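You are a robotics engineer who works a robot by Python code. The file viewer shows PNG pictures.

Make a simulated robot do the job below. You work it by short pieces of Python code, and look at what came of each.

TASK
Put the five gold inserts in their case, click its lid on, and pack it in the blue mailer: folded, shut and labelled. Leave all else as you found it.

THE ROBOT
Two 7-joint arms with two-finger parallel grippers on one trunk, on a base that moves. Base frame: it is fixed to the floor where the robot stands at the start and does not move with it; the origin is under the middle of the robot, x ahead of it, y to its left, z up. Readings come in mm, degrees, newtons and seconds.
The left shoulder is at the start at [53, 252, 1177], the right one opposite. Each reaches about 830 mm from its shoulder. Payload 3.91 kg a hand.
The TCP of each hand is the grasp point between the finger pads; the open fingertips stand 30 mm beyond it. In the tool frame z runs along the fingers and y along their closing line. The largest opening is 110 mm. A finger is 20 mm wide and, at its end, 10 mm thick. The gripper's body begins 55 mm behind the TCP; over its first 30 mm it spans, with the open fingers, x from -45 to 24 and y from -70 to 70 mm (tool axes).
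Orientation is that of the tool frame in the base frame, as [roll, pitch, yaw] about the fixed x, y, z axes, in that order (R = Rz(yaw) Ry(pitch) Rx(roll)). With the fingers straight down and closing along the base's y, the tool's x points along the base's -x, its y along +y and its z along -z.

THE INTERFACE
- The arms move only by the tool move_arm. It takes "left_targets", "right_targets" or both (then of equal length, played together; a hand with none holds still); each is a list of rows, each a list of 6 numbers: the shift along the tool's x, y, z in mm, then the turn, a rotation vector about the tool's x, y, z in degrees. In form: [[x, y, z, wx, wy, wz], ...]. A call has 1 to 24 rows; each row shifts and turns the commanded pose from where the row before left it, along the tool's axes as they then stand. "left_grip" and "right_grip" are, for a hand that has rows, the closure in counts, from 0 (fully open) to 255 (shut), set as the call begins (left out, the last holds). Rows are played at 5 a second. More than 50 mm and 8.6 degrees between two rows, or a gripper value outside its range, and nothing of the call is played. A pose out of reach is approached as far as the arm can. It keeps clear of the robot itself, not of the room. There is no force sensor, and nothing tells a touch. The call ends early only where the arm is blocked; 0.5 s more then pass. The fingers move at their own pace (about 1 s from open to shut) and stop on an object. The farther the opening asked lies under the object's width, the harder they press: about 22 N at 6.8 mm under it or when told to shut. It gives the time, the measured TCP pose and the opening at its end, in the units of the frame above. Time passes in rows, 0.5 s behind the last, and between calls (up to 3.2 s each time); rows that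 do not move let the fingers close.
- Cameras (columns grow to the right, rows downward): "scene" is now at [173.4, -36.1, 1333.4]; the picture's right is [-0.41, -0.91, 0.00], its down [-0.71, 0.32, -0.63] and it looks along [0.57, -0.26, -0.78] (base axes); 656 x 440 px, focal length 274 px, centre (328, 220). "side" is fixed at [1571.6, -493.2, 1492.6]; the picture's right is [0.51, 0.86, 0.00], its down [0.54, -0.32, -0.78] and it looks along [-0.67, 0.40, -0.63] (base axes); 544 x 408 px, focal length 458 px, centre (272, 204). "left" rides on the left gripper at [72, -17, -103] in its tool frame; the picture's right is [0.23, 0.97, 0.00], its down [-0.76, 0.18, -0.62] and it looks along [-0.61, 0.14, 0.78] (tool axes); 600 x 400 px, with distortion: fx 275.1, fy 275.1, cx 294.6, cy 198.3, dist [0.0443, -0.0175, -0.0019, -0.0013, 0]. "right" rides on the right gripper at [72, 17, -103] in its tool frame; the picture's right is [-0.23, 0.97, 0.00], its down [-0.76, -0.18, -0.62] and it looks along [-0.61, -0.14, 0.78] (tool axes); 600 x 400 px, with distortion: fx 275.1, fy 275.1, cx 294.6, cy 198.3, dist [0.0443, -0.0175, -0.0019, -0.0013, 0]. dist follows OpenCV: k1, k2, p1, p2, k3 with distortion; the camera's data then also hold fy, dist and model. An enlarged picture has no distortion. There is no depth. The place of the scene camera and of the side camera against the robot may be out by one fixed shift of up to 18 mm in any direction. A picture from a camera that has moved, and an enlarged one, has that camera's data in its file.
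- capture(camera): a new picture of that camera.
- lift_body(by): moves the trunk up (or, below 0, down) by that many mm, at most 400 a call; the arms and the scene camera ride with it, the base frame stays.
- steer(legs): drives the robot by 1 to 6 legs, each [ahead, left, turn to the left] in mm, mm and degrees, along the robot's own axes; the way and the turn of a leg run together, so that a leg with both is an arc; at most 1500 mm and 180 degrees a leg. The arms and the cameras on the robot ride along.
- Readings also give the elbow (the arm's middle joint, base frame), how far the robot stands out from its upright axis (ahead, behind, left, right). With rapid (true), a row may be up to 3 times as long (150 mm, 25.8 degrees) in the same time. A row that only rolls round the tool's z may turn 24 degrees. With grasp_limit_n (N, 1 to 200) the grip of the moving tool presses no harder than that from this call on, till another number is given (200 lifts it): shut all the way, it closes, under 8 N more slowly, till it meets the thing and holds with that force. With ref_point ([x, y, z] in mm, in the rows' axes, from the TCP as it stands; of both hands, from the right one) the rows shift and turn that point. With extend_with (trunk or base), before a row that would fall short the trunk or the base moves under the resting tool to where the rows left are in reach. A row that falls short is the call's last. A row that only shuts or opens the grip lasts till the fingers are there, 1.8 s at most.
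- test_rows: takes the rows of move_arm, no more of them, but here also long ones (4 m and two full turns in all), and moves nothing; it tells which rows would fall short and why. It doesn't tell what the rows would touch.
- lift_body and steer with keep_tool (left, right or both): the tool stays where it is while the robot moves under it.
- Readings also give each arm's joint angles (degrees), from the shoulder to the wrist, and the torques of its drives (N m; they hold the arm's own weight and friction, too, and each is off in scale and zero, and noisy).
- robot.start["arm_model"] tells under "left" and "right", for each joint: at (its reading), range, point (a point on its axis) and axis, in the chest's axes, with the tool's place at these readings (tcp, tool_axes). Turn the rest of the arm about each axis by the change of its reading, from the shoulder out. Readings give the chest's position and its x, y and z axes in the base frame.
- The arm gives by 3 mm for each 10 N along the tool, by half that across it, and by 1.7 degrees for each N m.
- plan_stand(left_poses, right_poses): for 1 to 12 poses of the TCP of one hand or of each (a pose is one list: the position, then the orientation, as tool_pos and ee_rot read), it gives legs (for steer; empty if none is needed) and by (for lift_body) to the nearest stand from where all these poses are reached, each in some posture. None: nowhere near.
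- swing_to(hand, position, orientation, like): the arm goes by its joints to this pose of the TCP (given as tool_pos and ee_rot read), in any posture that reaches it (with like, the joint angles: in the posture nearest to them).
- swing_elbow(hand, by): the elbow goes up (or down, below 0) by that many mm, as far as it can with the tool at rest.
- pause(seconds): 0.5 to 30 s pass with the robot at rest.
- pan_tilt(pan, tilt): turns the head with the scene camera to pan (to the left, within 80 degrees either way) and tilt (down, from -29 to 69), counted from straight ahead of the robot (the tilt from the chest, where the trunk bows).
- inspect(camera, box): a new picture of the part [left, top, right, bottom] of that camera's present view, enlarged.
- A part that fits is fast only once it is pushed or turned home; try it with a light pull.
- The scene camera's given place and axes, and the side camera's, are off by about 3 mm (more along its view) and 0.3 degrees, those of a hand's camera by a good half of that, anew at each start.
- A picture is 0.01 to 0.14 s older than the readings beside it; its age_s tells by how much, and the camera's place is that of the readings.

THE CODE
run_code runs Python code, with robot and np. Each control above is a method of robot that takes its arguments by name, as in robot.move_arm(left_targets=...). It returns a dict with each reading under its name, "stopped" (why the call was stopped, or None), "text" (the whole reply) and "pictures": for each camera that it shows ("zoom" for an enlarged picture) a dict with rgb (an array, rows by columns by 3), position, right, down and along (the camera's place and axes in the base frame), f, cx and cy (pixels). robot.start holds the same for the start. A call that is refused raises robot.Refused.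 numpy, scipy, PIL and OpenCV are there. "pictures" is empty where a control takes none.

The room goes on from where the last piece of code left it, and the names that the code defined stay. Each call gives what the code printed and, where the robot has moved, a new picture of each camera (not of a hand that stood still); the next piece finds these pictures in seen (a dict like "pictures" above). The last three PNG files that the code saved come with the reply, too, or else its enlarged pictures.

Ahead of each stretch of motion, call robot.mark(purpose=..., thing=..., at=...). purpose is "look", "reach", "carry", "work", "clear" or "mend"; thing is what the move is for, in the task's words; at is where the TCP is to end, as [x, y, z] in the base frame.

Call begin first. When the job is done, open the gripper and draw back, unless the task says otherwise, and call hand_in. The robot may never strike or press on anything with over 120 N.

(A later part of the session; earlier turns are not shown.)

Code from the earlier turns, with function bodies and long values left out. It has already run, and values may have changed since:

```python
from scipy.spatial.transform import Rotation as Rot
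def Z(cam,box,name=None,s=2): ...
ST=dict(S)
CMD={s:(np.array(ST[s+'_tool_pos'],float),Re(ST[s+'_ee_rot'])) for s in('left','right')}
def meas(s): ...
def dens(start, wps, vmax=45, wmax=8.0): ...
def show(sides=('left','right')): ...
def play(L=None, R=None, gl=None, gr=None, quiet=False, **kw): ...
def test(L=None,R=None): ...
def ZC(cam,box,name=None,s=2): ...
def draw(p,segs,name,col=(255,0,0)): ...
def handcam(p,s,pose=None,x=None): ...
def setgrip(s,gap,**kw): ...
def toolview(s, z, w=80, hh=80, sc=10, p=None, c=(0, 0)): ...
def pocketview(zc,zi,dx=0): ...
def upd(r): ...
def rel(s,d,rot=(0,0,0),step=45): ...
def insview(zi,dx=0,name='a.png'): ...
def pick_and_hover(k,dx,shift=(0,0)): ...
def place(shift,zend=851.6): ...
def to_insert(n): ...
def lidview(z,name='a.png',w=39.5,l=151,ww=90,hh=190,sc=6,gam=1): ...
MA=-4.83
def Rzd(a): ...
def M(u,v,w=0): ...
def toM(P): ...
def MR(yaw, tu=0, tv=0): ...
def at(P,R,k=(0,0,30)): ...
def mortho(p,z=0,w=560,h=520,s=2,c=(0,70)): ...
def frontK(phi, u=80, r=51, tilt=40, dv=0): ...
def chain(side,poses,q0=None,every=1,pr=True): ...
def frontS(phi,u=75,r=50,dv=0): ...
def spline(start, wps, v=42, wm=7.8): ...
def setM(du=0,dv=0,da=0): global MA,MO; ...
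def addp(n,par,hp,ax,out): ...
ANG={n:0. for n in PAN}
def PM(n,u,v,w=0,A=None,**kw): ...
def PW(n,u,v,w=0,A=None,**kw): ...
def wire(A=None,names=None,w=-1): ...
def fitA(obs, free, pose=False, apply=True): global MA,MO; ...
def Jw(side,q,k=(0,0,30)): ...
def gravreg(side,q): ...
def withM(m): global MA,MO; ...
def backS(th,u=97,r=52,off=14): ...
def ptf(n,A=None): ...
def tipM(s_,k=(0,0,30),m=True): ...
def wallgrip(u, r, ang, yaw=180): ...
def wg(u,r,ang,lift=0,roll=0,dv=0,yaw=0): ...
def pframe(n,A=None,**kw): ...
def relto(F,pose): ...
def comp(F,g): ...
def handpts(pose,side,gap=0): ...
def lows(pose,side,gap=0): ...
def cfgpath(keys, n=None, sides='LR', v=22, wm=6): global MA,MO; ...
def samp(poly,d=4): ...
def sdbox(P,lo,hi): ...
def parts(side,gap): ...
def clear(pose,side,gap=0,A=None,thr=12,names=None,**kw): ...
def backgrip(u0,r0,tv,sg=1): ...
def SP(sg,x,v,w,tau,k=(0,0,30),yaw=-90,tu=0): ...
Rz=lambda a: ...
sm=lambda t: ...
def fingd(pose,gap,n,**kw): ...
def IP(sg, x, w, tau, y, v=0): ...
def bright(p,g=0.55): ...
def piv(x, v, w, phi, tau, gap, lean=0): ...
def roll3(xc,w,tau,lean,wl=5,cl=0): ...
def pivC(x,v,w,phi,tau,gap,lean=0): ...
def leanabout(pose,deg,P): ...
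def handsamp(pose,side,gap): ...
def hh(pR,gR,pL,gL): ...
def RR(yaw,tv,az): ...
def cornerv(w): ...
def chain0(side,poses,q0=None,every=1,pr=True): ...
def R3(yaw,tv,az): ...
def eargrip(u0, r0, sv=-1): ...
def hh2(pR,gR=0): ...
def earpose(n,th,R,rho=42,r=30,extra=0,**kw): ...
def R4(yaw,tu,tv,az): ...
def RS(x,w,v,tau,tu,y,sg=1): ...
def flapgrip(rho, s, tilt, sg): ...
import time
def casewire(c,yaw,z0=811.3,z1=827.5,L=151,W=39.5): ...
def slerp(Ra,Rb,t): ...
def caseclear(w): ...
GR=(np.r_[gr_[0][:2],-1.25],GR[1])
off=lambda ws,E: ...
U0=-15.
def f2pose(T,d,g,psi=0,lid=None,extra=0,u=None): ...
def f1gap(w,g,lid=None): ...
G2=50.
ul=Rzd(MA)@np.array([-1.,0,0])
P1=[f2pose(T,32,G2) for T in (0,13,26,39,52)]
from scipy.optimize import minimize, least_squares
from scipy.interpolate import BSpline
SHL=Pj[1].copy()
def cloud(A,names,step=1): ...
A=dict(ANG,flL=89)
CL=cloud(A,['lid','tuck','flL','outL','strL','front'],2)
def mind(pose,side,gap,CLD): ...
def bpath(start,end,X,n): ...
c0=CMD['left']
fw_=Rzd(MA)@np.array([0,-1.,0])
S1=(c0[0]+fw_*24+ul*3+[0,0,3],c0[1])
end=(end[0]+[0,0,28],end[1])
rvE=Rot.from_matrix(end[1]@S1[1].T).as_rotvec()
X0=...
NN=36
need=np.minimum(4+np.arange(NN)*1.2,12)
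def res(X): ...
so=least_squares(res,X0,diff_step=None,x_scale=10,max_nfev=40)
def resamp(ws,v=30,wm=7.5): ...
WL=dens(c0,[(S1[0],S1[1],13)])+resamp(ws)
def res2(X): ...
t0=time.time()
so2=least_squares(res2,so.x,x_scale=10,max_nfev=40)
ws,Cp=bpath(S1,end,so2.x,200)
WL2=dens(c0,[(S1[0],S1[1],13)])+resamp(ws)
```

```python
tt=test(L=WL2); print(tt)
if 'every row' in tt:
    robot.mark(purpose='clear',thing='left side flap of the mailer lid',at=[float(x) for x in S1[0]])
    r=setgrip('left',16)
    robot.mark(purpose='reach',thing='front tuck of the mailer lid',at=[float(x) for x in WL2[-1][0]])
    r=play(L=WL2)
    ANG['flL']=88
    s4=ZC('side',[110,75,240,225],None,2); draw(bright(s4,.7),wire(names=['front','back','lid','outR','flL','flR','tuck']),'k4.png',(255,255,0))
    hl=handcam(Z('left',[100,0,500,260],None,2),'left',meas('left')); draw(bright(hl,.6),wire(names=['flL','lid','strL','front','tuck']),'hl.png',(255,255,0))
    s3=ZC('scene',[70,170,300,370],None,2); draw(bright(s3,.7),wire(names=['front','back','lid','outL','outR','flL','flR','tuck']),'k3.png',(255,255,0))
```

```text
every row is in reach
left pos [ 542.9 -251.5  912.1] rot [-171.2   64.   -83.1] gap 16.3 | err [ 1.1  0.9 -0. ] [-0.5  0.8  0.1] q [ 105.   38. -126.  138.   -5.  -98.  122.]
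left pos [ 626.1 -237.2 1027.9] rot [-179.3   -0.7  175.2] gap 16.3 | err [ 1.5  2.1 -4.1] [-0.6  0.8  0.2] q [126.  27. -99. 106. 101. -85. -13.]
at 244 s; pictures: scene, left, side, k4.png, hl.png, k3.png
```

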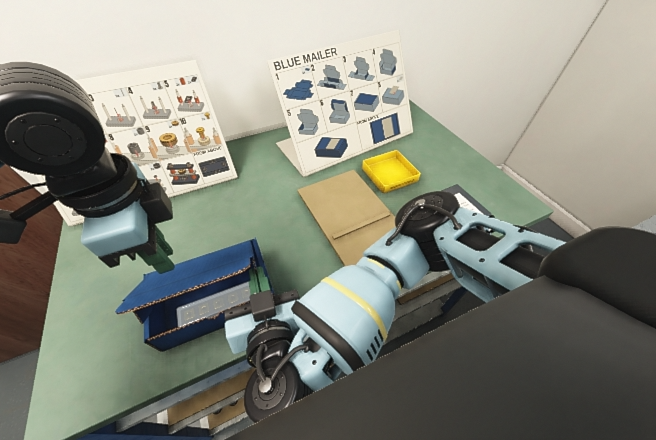

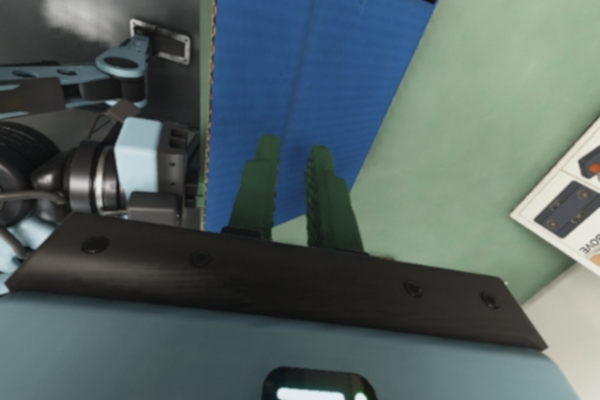

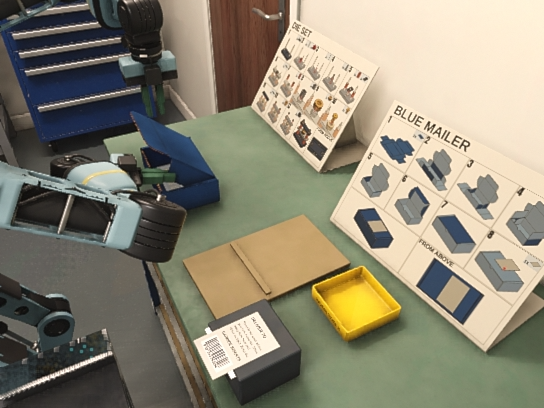

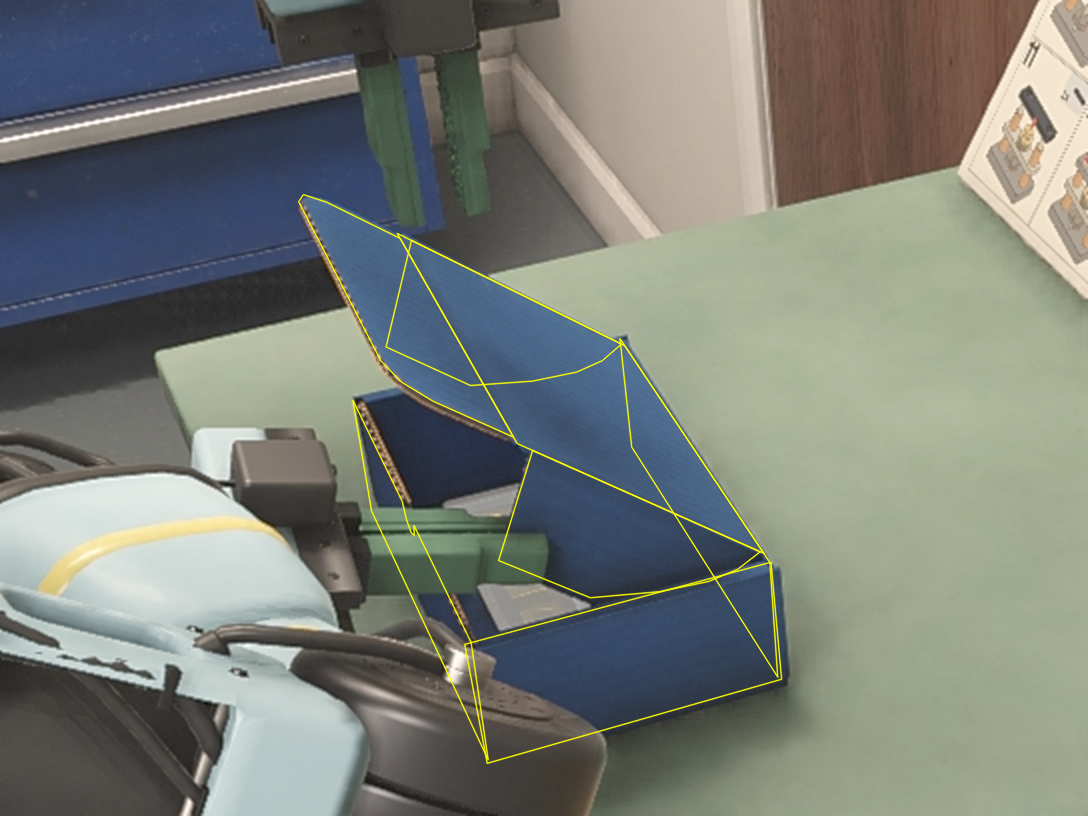

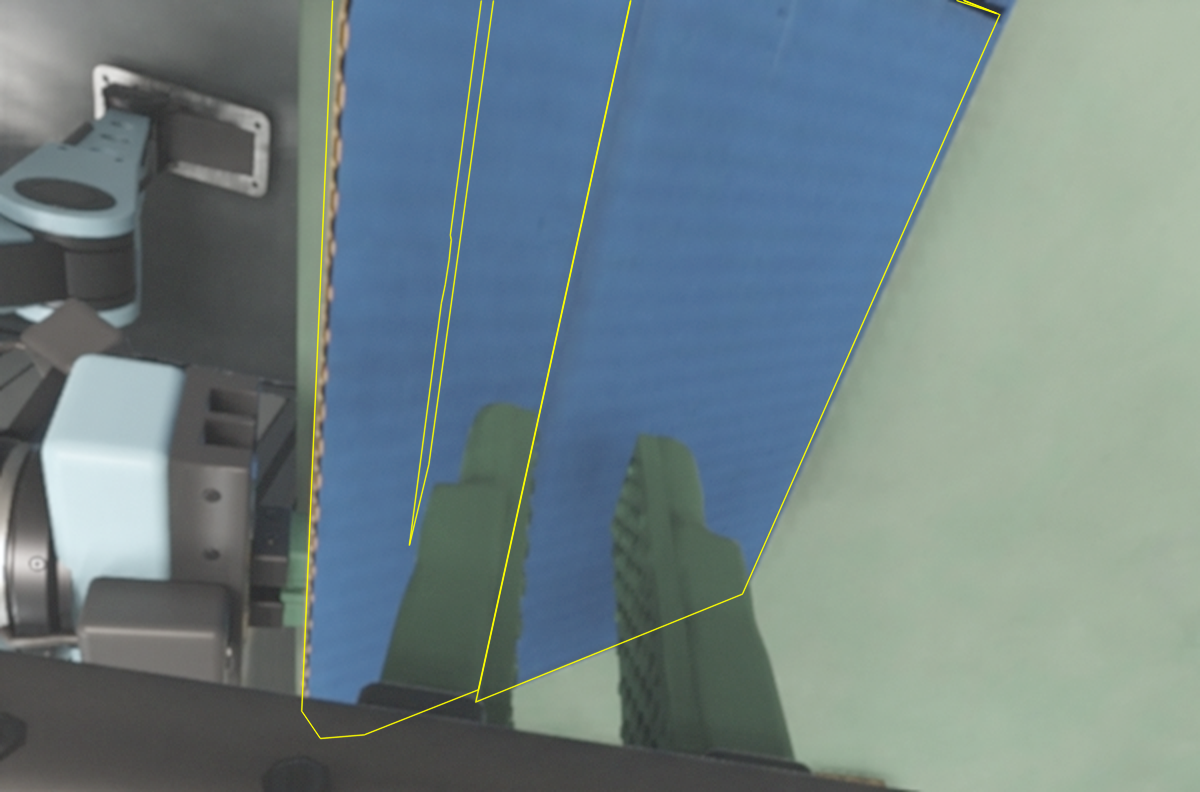

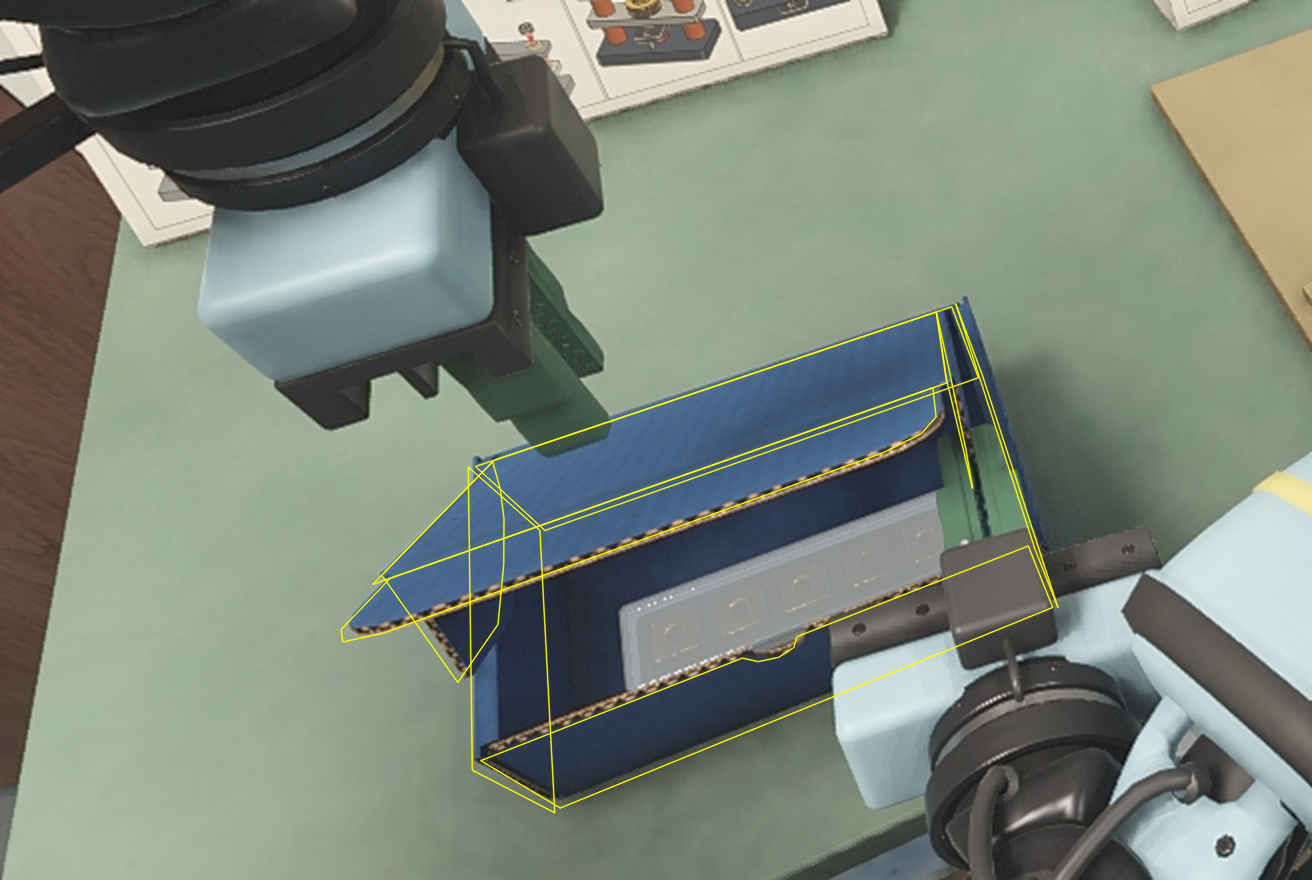

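```python
setM(1.5,2,-0.4)
EL=np.array([2,2.3,-2.3])
P1=[f2pose(0,32,G2,extra=10)]+[f2pose(T,32,G2) for T in (0,13,26,39,52)]
robot.mark(purpose='work',thing='front tuck of the mailer lid',at=[float(x) for x in P1[-1][0]])
r=play(L=off(P1,EL),gl=G2)
ANG['tuck']=52
def views():
    global s3,s4,hl
    s4=ZC('side',[110,85,240,225],None,2); draw(bright(s4,.7),wire(names=['front','back','lid','outR','flR','tuck']),'k4.png',(255,255,0))
    hl=handcam(Z('left',[100,0,500,260],None,2),'left',meas('left')); draw(bright(hl,.6),wire(names=['lid','strL','front','tuck']),'hl.png',(255,255,0))
    s3=ZC('scene',[100,210,300,370],None,2); draw(bright(s3,.7),wire(names=['front','back','lid','outL','outR','flL','tuck']),'k3.png',(255,255,0))
views()
```

```text
left pos [ 625.2 -248.1  977. ] rot [-179.3   -0.4  174.9] gap 49.6 | err [2.1 2.7 1. ] [-0.7  0.5  0.3] q [ 122.   28. -102.  109.   96.  -81.  -11.]
at 245 s; pictures: scene, left, side, k4.png, hl.png, k3.png
```

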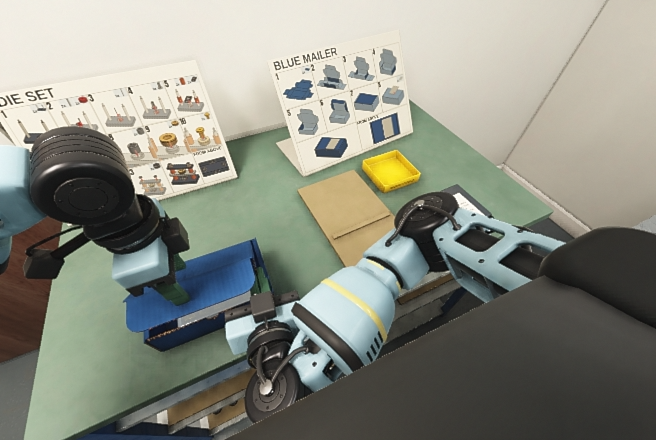

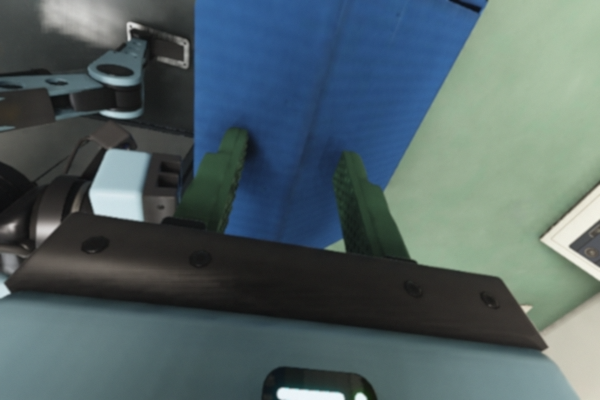

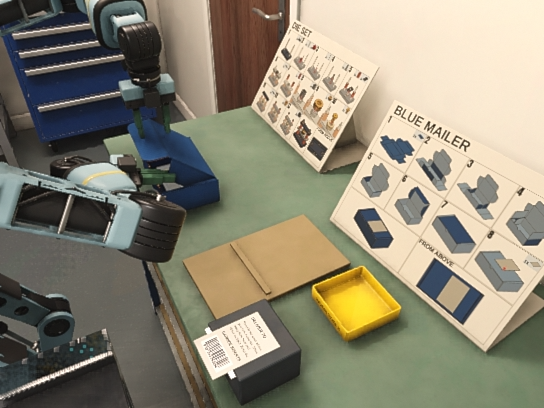

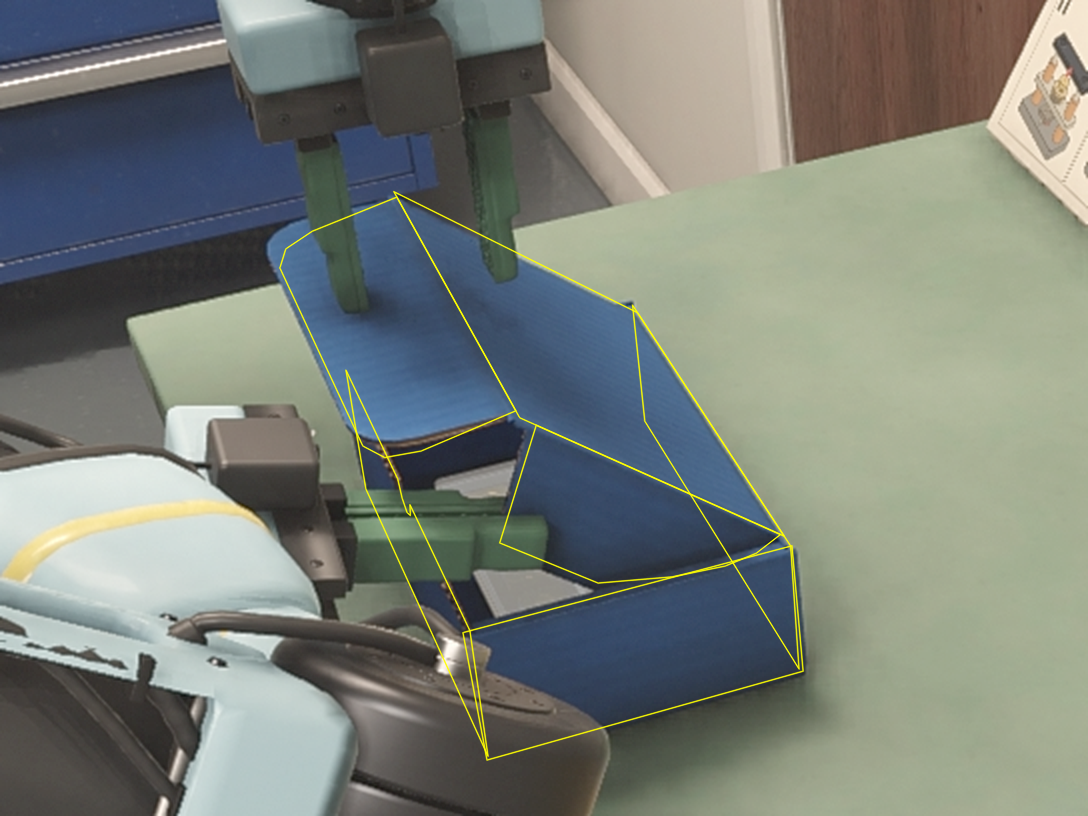

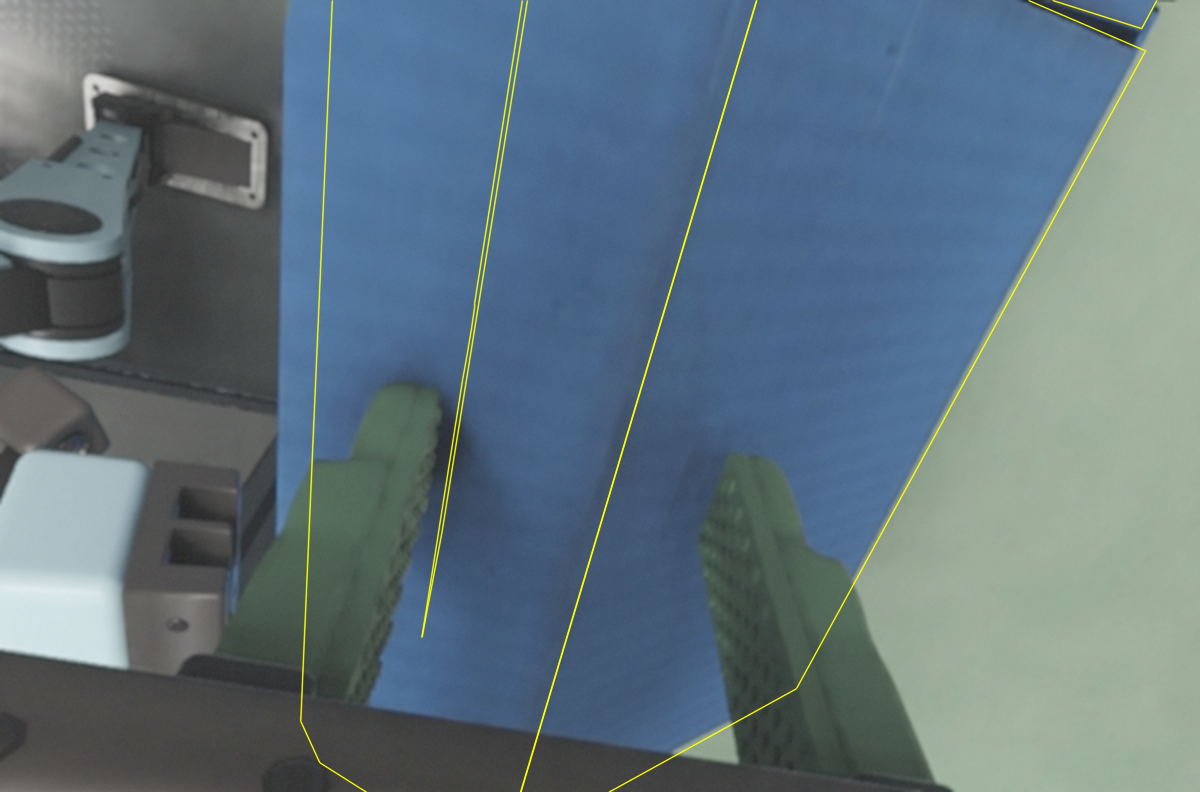

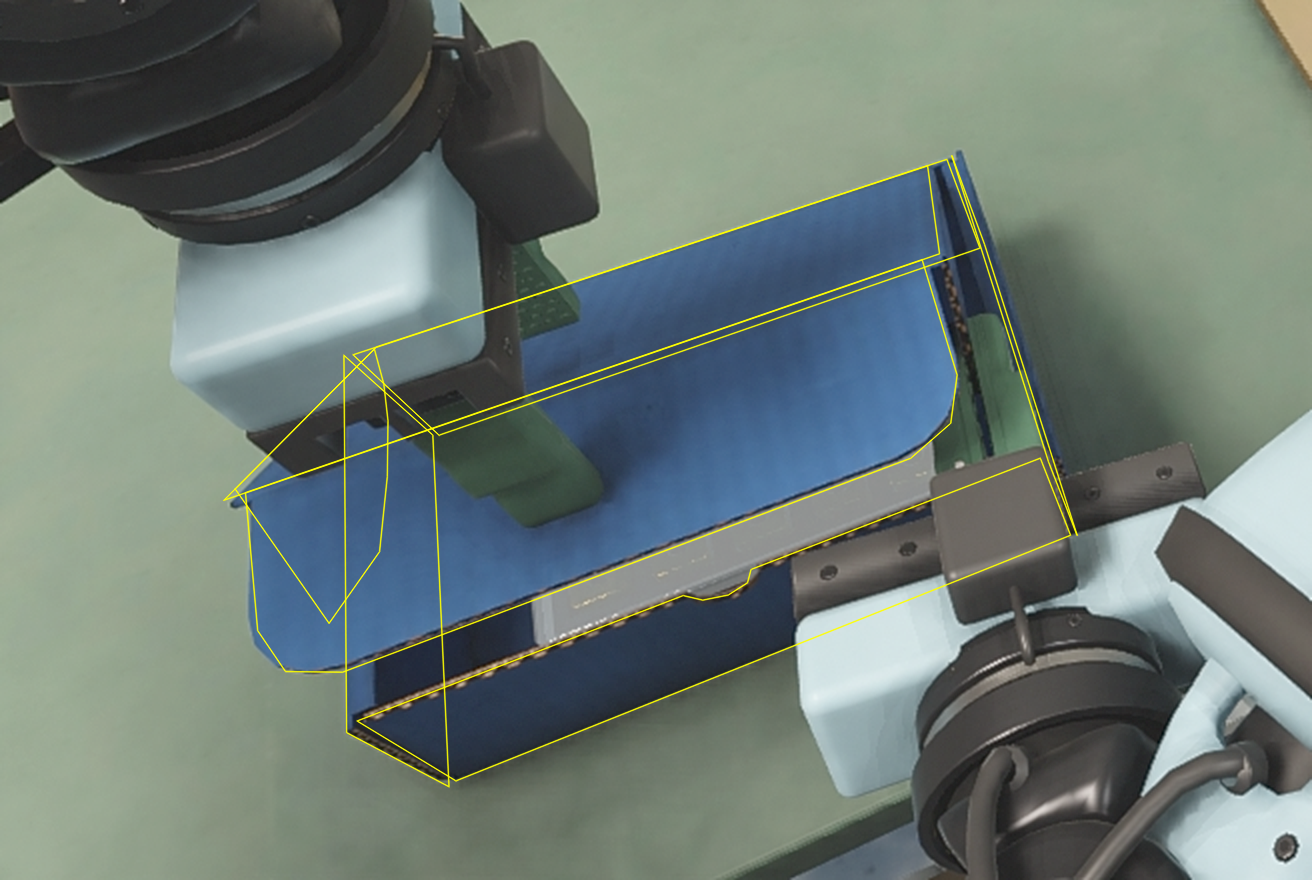

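```python
show()
ANG['tuck']=43; ANG['lid']=52
views()
m=meas('left'); F=pframe('tuck'); 
for k in ((0,-24.8,30),(0,-31,30)): print(F[1].T@(m[0]+m[1]@np.array(k)-F[0])-[0,259,-2.4])
print(relto(pframe('flR'),meas('right'))[0],GR[0])
```

```text
left pos [ 625.2 -248.1  977. ] rot [-179.3   -0.4  174.9] gap 49.6 | err [2.1 2.7 1. ] [-0.7  0.5  0.3] q [ 122.   28. -102.  109.   96.  -81.  -11.]
right pos [ 729.4 -278.7  899.8] rot [ 162.6   75.3 -115.8] gap 1.9 | err [ 1.4  1.  -0.4] [ 0.1 -0.3 -0.1] q [  82.   12. -110.  118.  -20. -115.  109.]
[-15.   29.1  -1.9]
[-14.9  35.2  -2.4]
[149.6 249.1  -0.3] [149.1 247.5  -1.2]
at 245 s; pictures: k4.png, hl.png, k3.png
```

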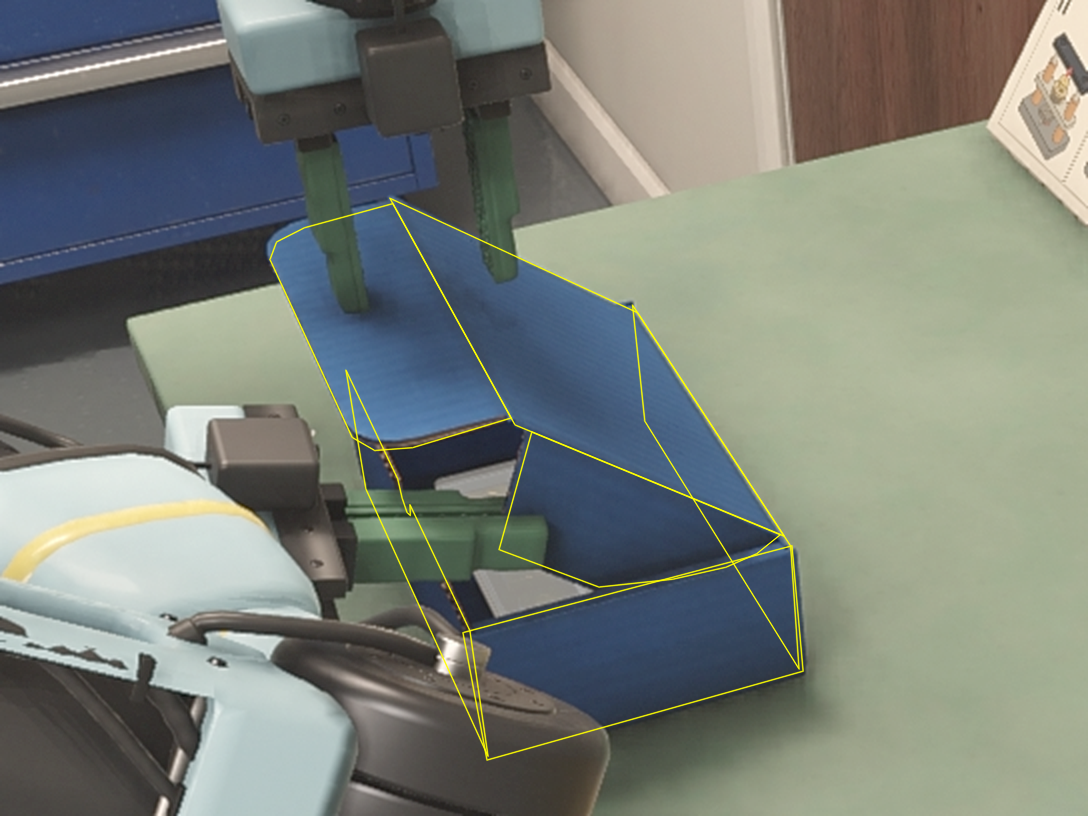

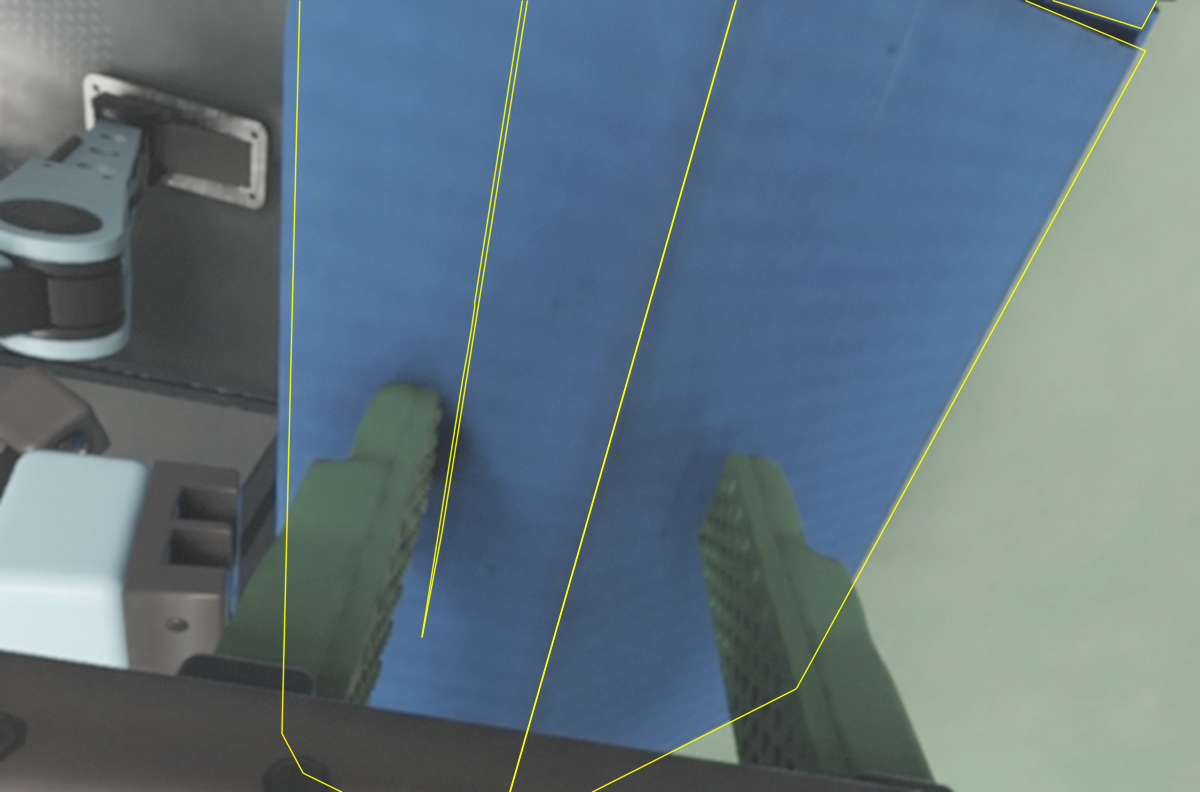

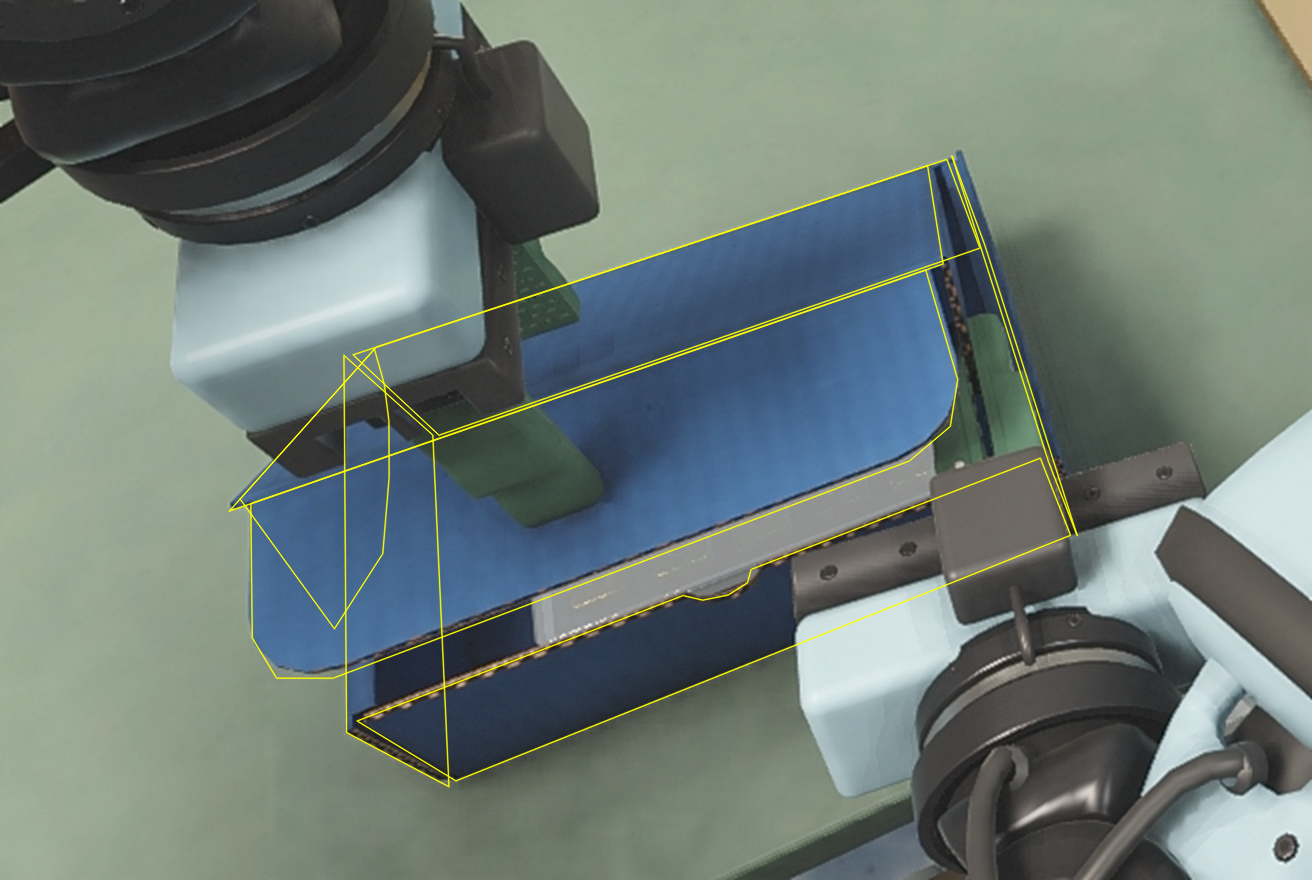

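```python
ANG['tuck']=40; ANG['lid']=51.8
def strad(T,a=62,d=40,lid=None,u=None):
    A=dict(ANG,tuck=T); u=U0 if u is None else u
    if lid is not None: A['lid']=lid
    p1=PW('lid',u,259-a,-2.4,A); p2=PW('tuck',u,259+d,-2.4,A); g=np.linalg.norm(p1-p2); y=(p1-p2)/g; x=Rzd(MA)@np.array([-1.,0,0]); z=np.cross(x,y)
    return ((p1+p2)/2-30*z,np.c_[x,y,z]),g
for T in (45,58,70,85,100,110):
    w,g=strad(T); print(T,round(g,1),np.round(toM(w[0]),1),round(np.degrees(np.arcsin(-(Rzd(-MA)@w[1])[1,2])),1))
U0=-8.
w45,g45=strad(47); ps=-np.degrees(np.arcsin(-(Rzd(-MA)@w45[1])[1,2]))
PA=[f2pose(12,33,60,psi=-7,extra=2),f2pose(12,38,85,psi=-14,extra=6),f2pose(12,40,g45,psi=ps,extra=4)]
PB_=[f2pose(T,40,g45,psi=ps) for T in (22,35)]+[w45]
print(np.round(toM(PB_[-2][0]),1),np.round(toM(w45[0]),1),ps,g45)
print([hh(meas('right'),3,w,g45) for w in PA+PB_])
rows=off(PA,np.array([2,2.5,-2.5]))+off(PB_,np.array([2,2.5,0.3]))
chain0('left',rows+[strad(110)[0],strad(110,lid=71)[0]],every=2); print(test(L=rows))
print([round(np.degrees(Rot.from_matrix(a[1].T@b[1]).magnitude()),1) for a,b in zip([CMD['left']]+rows,rows)])
```

```text
45 95.7 [-15.  -17.  151.4] 21.8
58 91.2 [-15.  -18.6 147.8] 17.0
70 86.1 [-15.  -19.2 144.5] 12.7
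85 78.5 [-15.  -18.7 140.7] 7.6
100 69.8 [-15.  -16.9 137.7] 3.2
110 63.4 [-15.  -15.1 136.2] 0.7
[ -8.  -17.3 159.2] [ -8.  -17.4 150.8] -21.03162083768495 95.06225880716792
[('body', 37.5), ('body', 46.0), ('body', 46.0), ('body', 36.2), ('body', 30.4), ('body', 27.9)]
0 [ 122.   26. -100.  102.  104.  -84.  -17.] 0.0 elbow [ 339. -303. 1221.] wrist [ 633. -217. 1184.]
2 [ 118.   21. -100.   87.  114.  -92.  -27.] 0.0 elbow [ 365. -294. 1199.] wrist [ 639. -157. 1161.]
4 [ 116.   22. -101.   88.  112.  -90.  -27.] 0.0 elbow [ 363. -294. 1188.] wrist [ 638. -164. 1139.]
6 [ 119.   25. -106.  103.   93.  -76.  -14.] 0.0 elbow [ 344. -299. 1201.] wrist [ 634. -224. 1129.]
7 [ 119.   26. -114.  119.   66.  -71.    9.] 0.0 elbow [ 339. -300. 1200.] wrist [ 627. -306. 1088.]
every row is in reach
[np.float64(7.0), np.float64(7.0), np.float64(7.0), np.float64(0.0), np.float64(0.0), np.float64(0.0)]
at 245 s; pictures: scene, side
```

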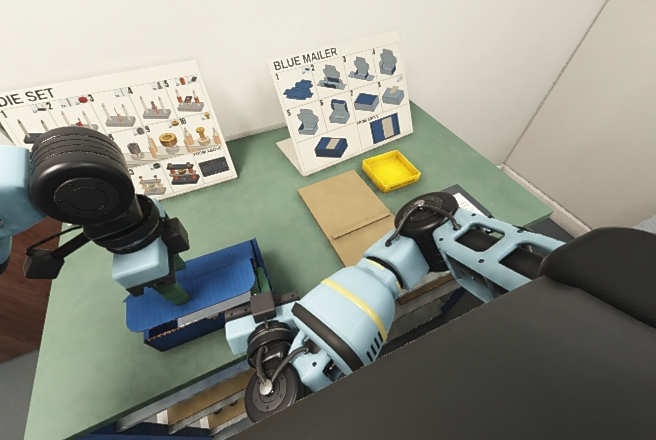

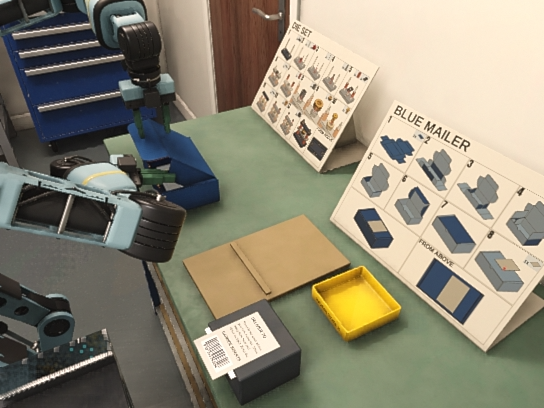

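```python
robot.mark(purpose='work',thing='front tuck of the mailer lid',at=[float(x) for x in w45[0]])
r=play(L=rows,gl=g45)
ANG['tuck']=47
views(); show(['right'])
def contacts():
    m=meas('left'); g=ST['left_gap'] if 'left_gap' in ST else None
    if g is None: g=[v for k,v in ST.items() if k.startswith('left') and ('open' in k or 'gap' in k)][0]
    F=pframe('tuck'); a=F[1].T@(m[0]+m[1]@np.array([0,-g/2,30])-F[0])-[0,259,-2.4]
    F=pframe('lid'); b=F[1].T@(m[0]+m[1]@np.array([0,g/2,30])-F[0])-[0,259,-2.4]
    print('gap',g,'f2 d,pen',np.round(a[1:],1),'f1 -a,pen',np.round(b[1:],1))
contacts()
```

```text
left pos [ 633.3 -228.9  953.4] rot [-157.9   -0.3  174.6] gap 94.4 | err [1.4 2.8 0.4] [-1.   0.4  0. ] q [ 115.   21. -101.   86.  112.  -90.  -27.]
right pos [ 729.7 -278.6  899.9] rot [ 162.2   75.2 -116.1] gap 1.9 | err [ 1.7  1.1 -0.3] [ 0.1 -0.1  0. ] q [  82.   12. -110.  118.  -20. -115.  109.]
gap 94.4 f2 d,pen [39.5 -0.9] f1 -a,pen [-61.5   0.9]
at 247 s; pictures: scene, left, side, k4.png, hl.png, k3.png
```

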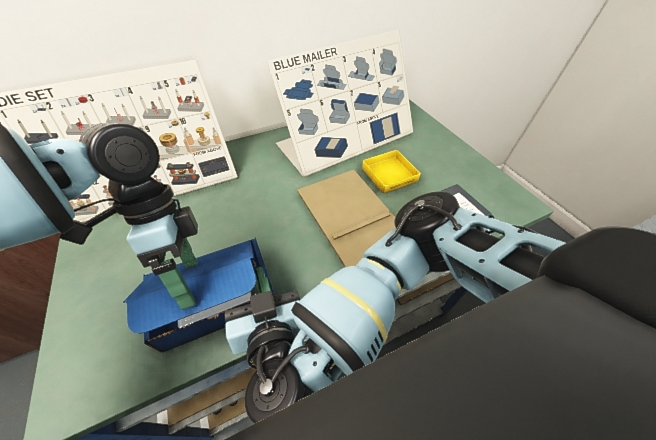

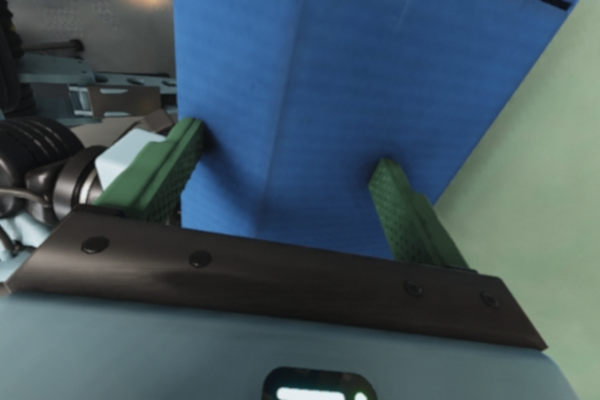

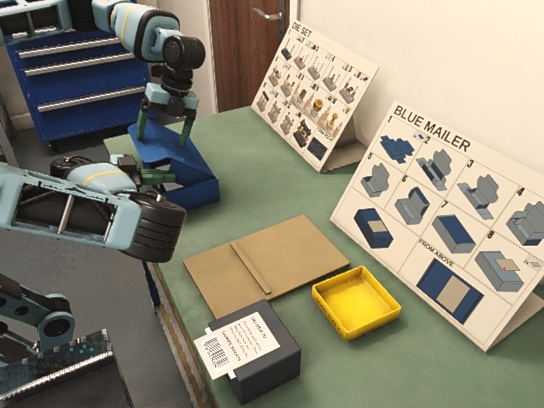

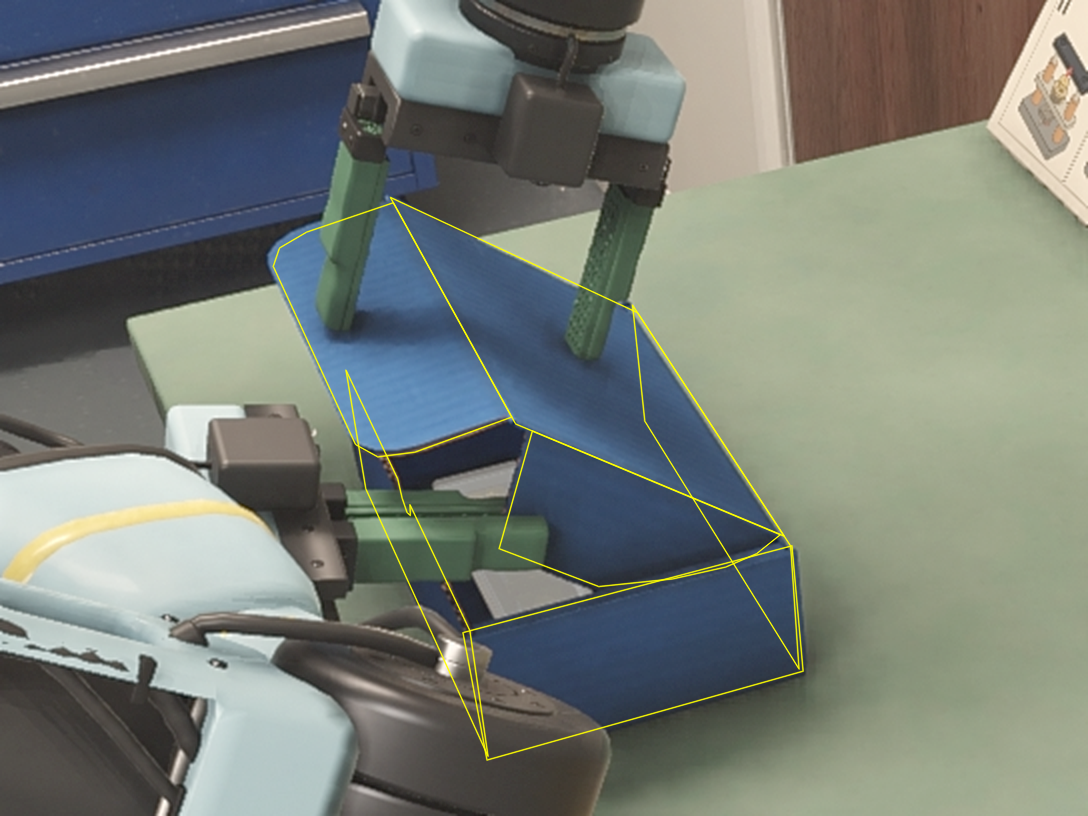

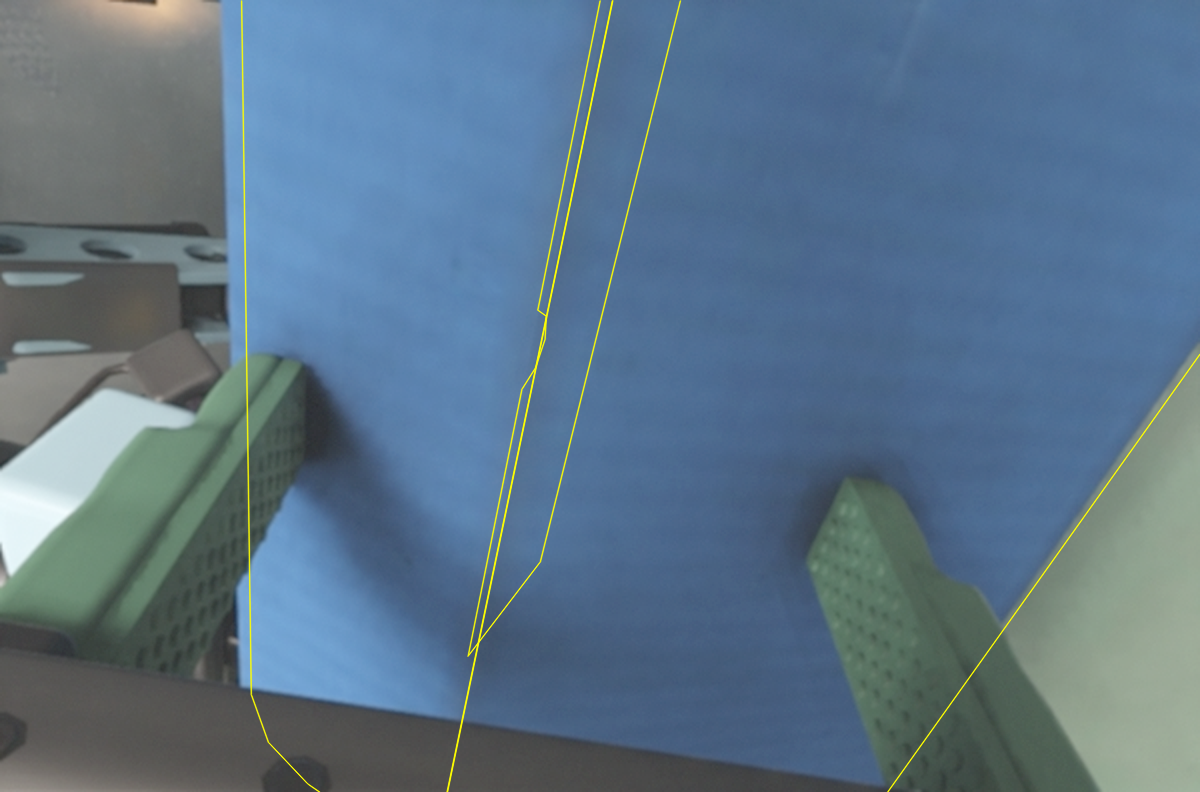

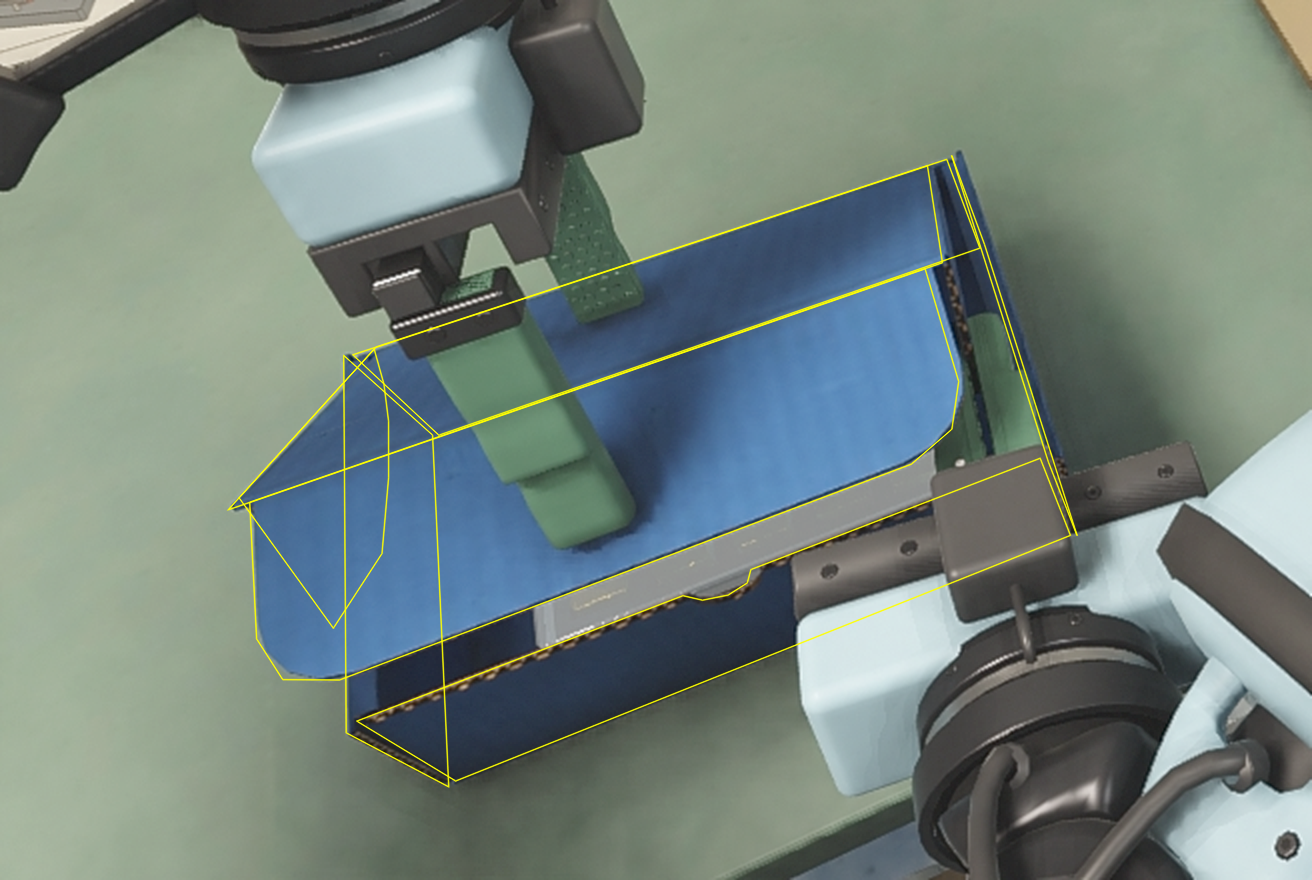

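```python
ELd=np.array([1.6,2.7,0.8])
w,g=strad(60); print(g,min(clear(meas('right'),'right',3,A=dict(ANG,tuck=60),thr=50,names=['tuck']).values()))
robot.mark(purpose='work',thing='front tuck of the mailer lid',at=[float(x) for x in w[0]])
r=play(L=off([strad(54)[0],w],ELd),gl=g-3.5)
ANG['tuck']=59
views(); show(['right']); contacts()
```

```text
90.40628769792967 6.3
left pos [ 632.5 -229.5  950.2] rot [-162.8   -0.6  174.8] gap 86.6 | err [0.3 3.8 1.3] [-0.9  0.7  0.2] q [ 116.   22. -101.   91.  108.  -87.  -24.]
right pos [ 729.7 -278.8  899.8] rot [ 162.4   75.2 -115.9] gap 1.9 | err [ 1.7  0.9 -0.4] [ 0.  -0.2  0. ] q [  82.   12. -110.  118.  -20. -115.  108.]
gap 86.6 f2 d,pen [37.4  0.8] f1 -a,pen [-60.5   0.6]
at 248 s; pictures: scene, left, side, k4.png, hl.png, k3.png
```

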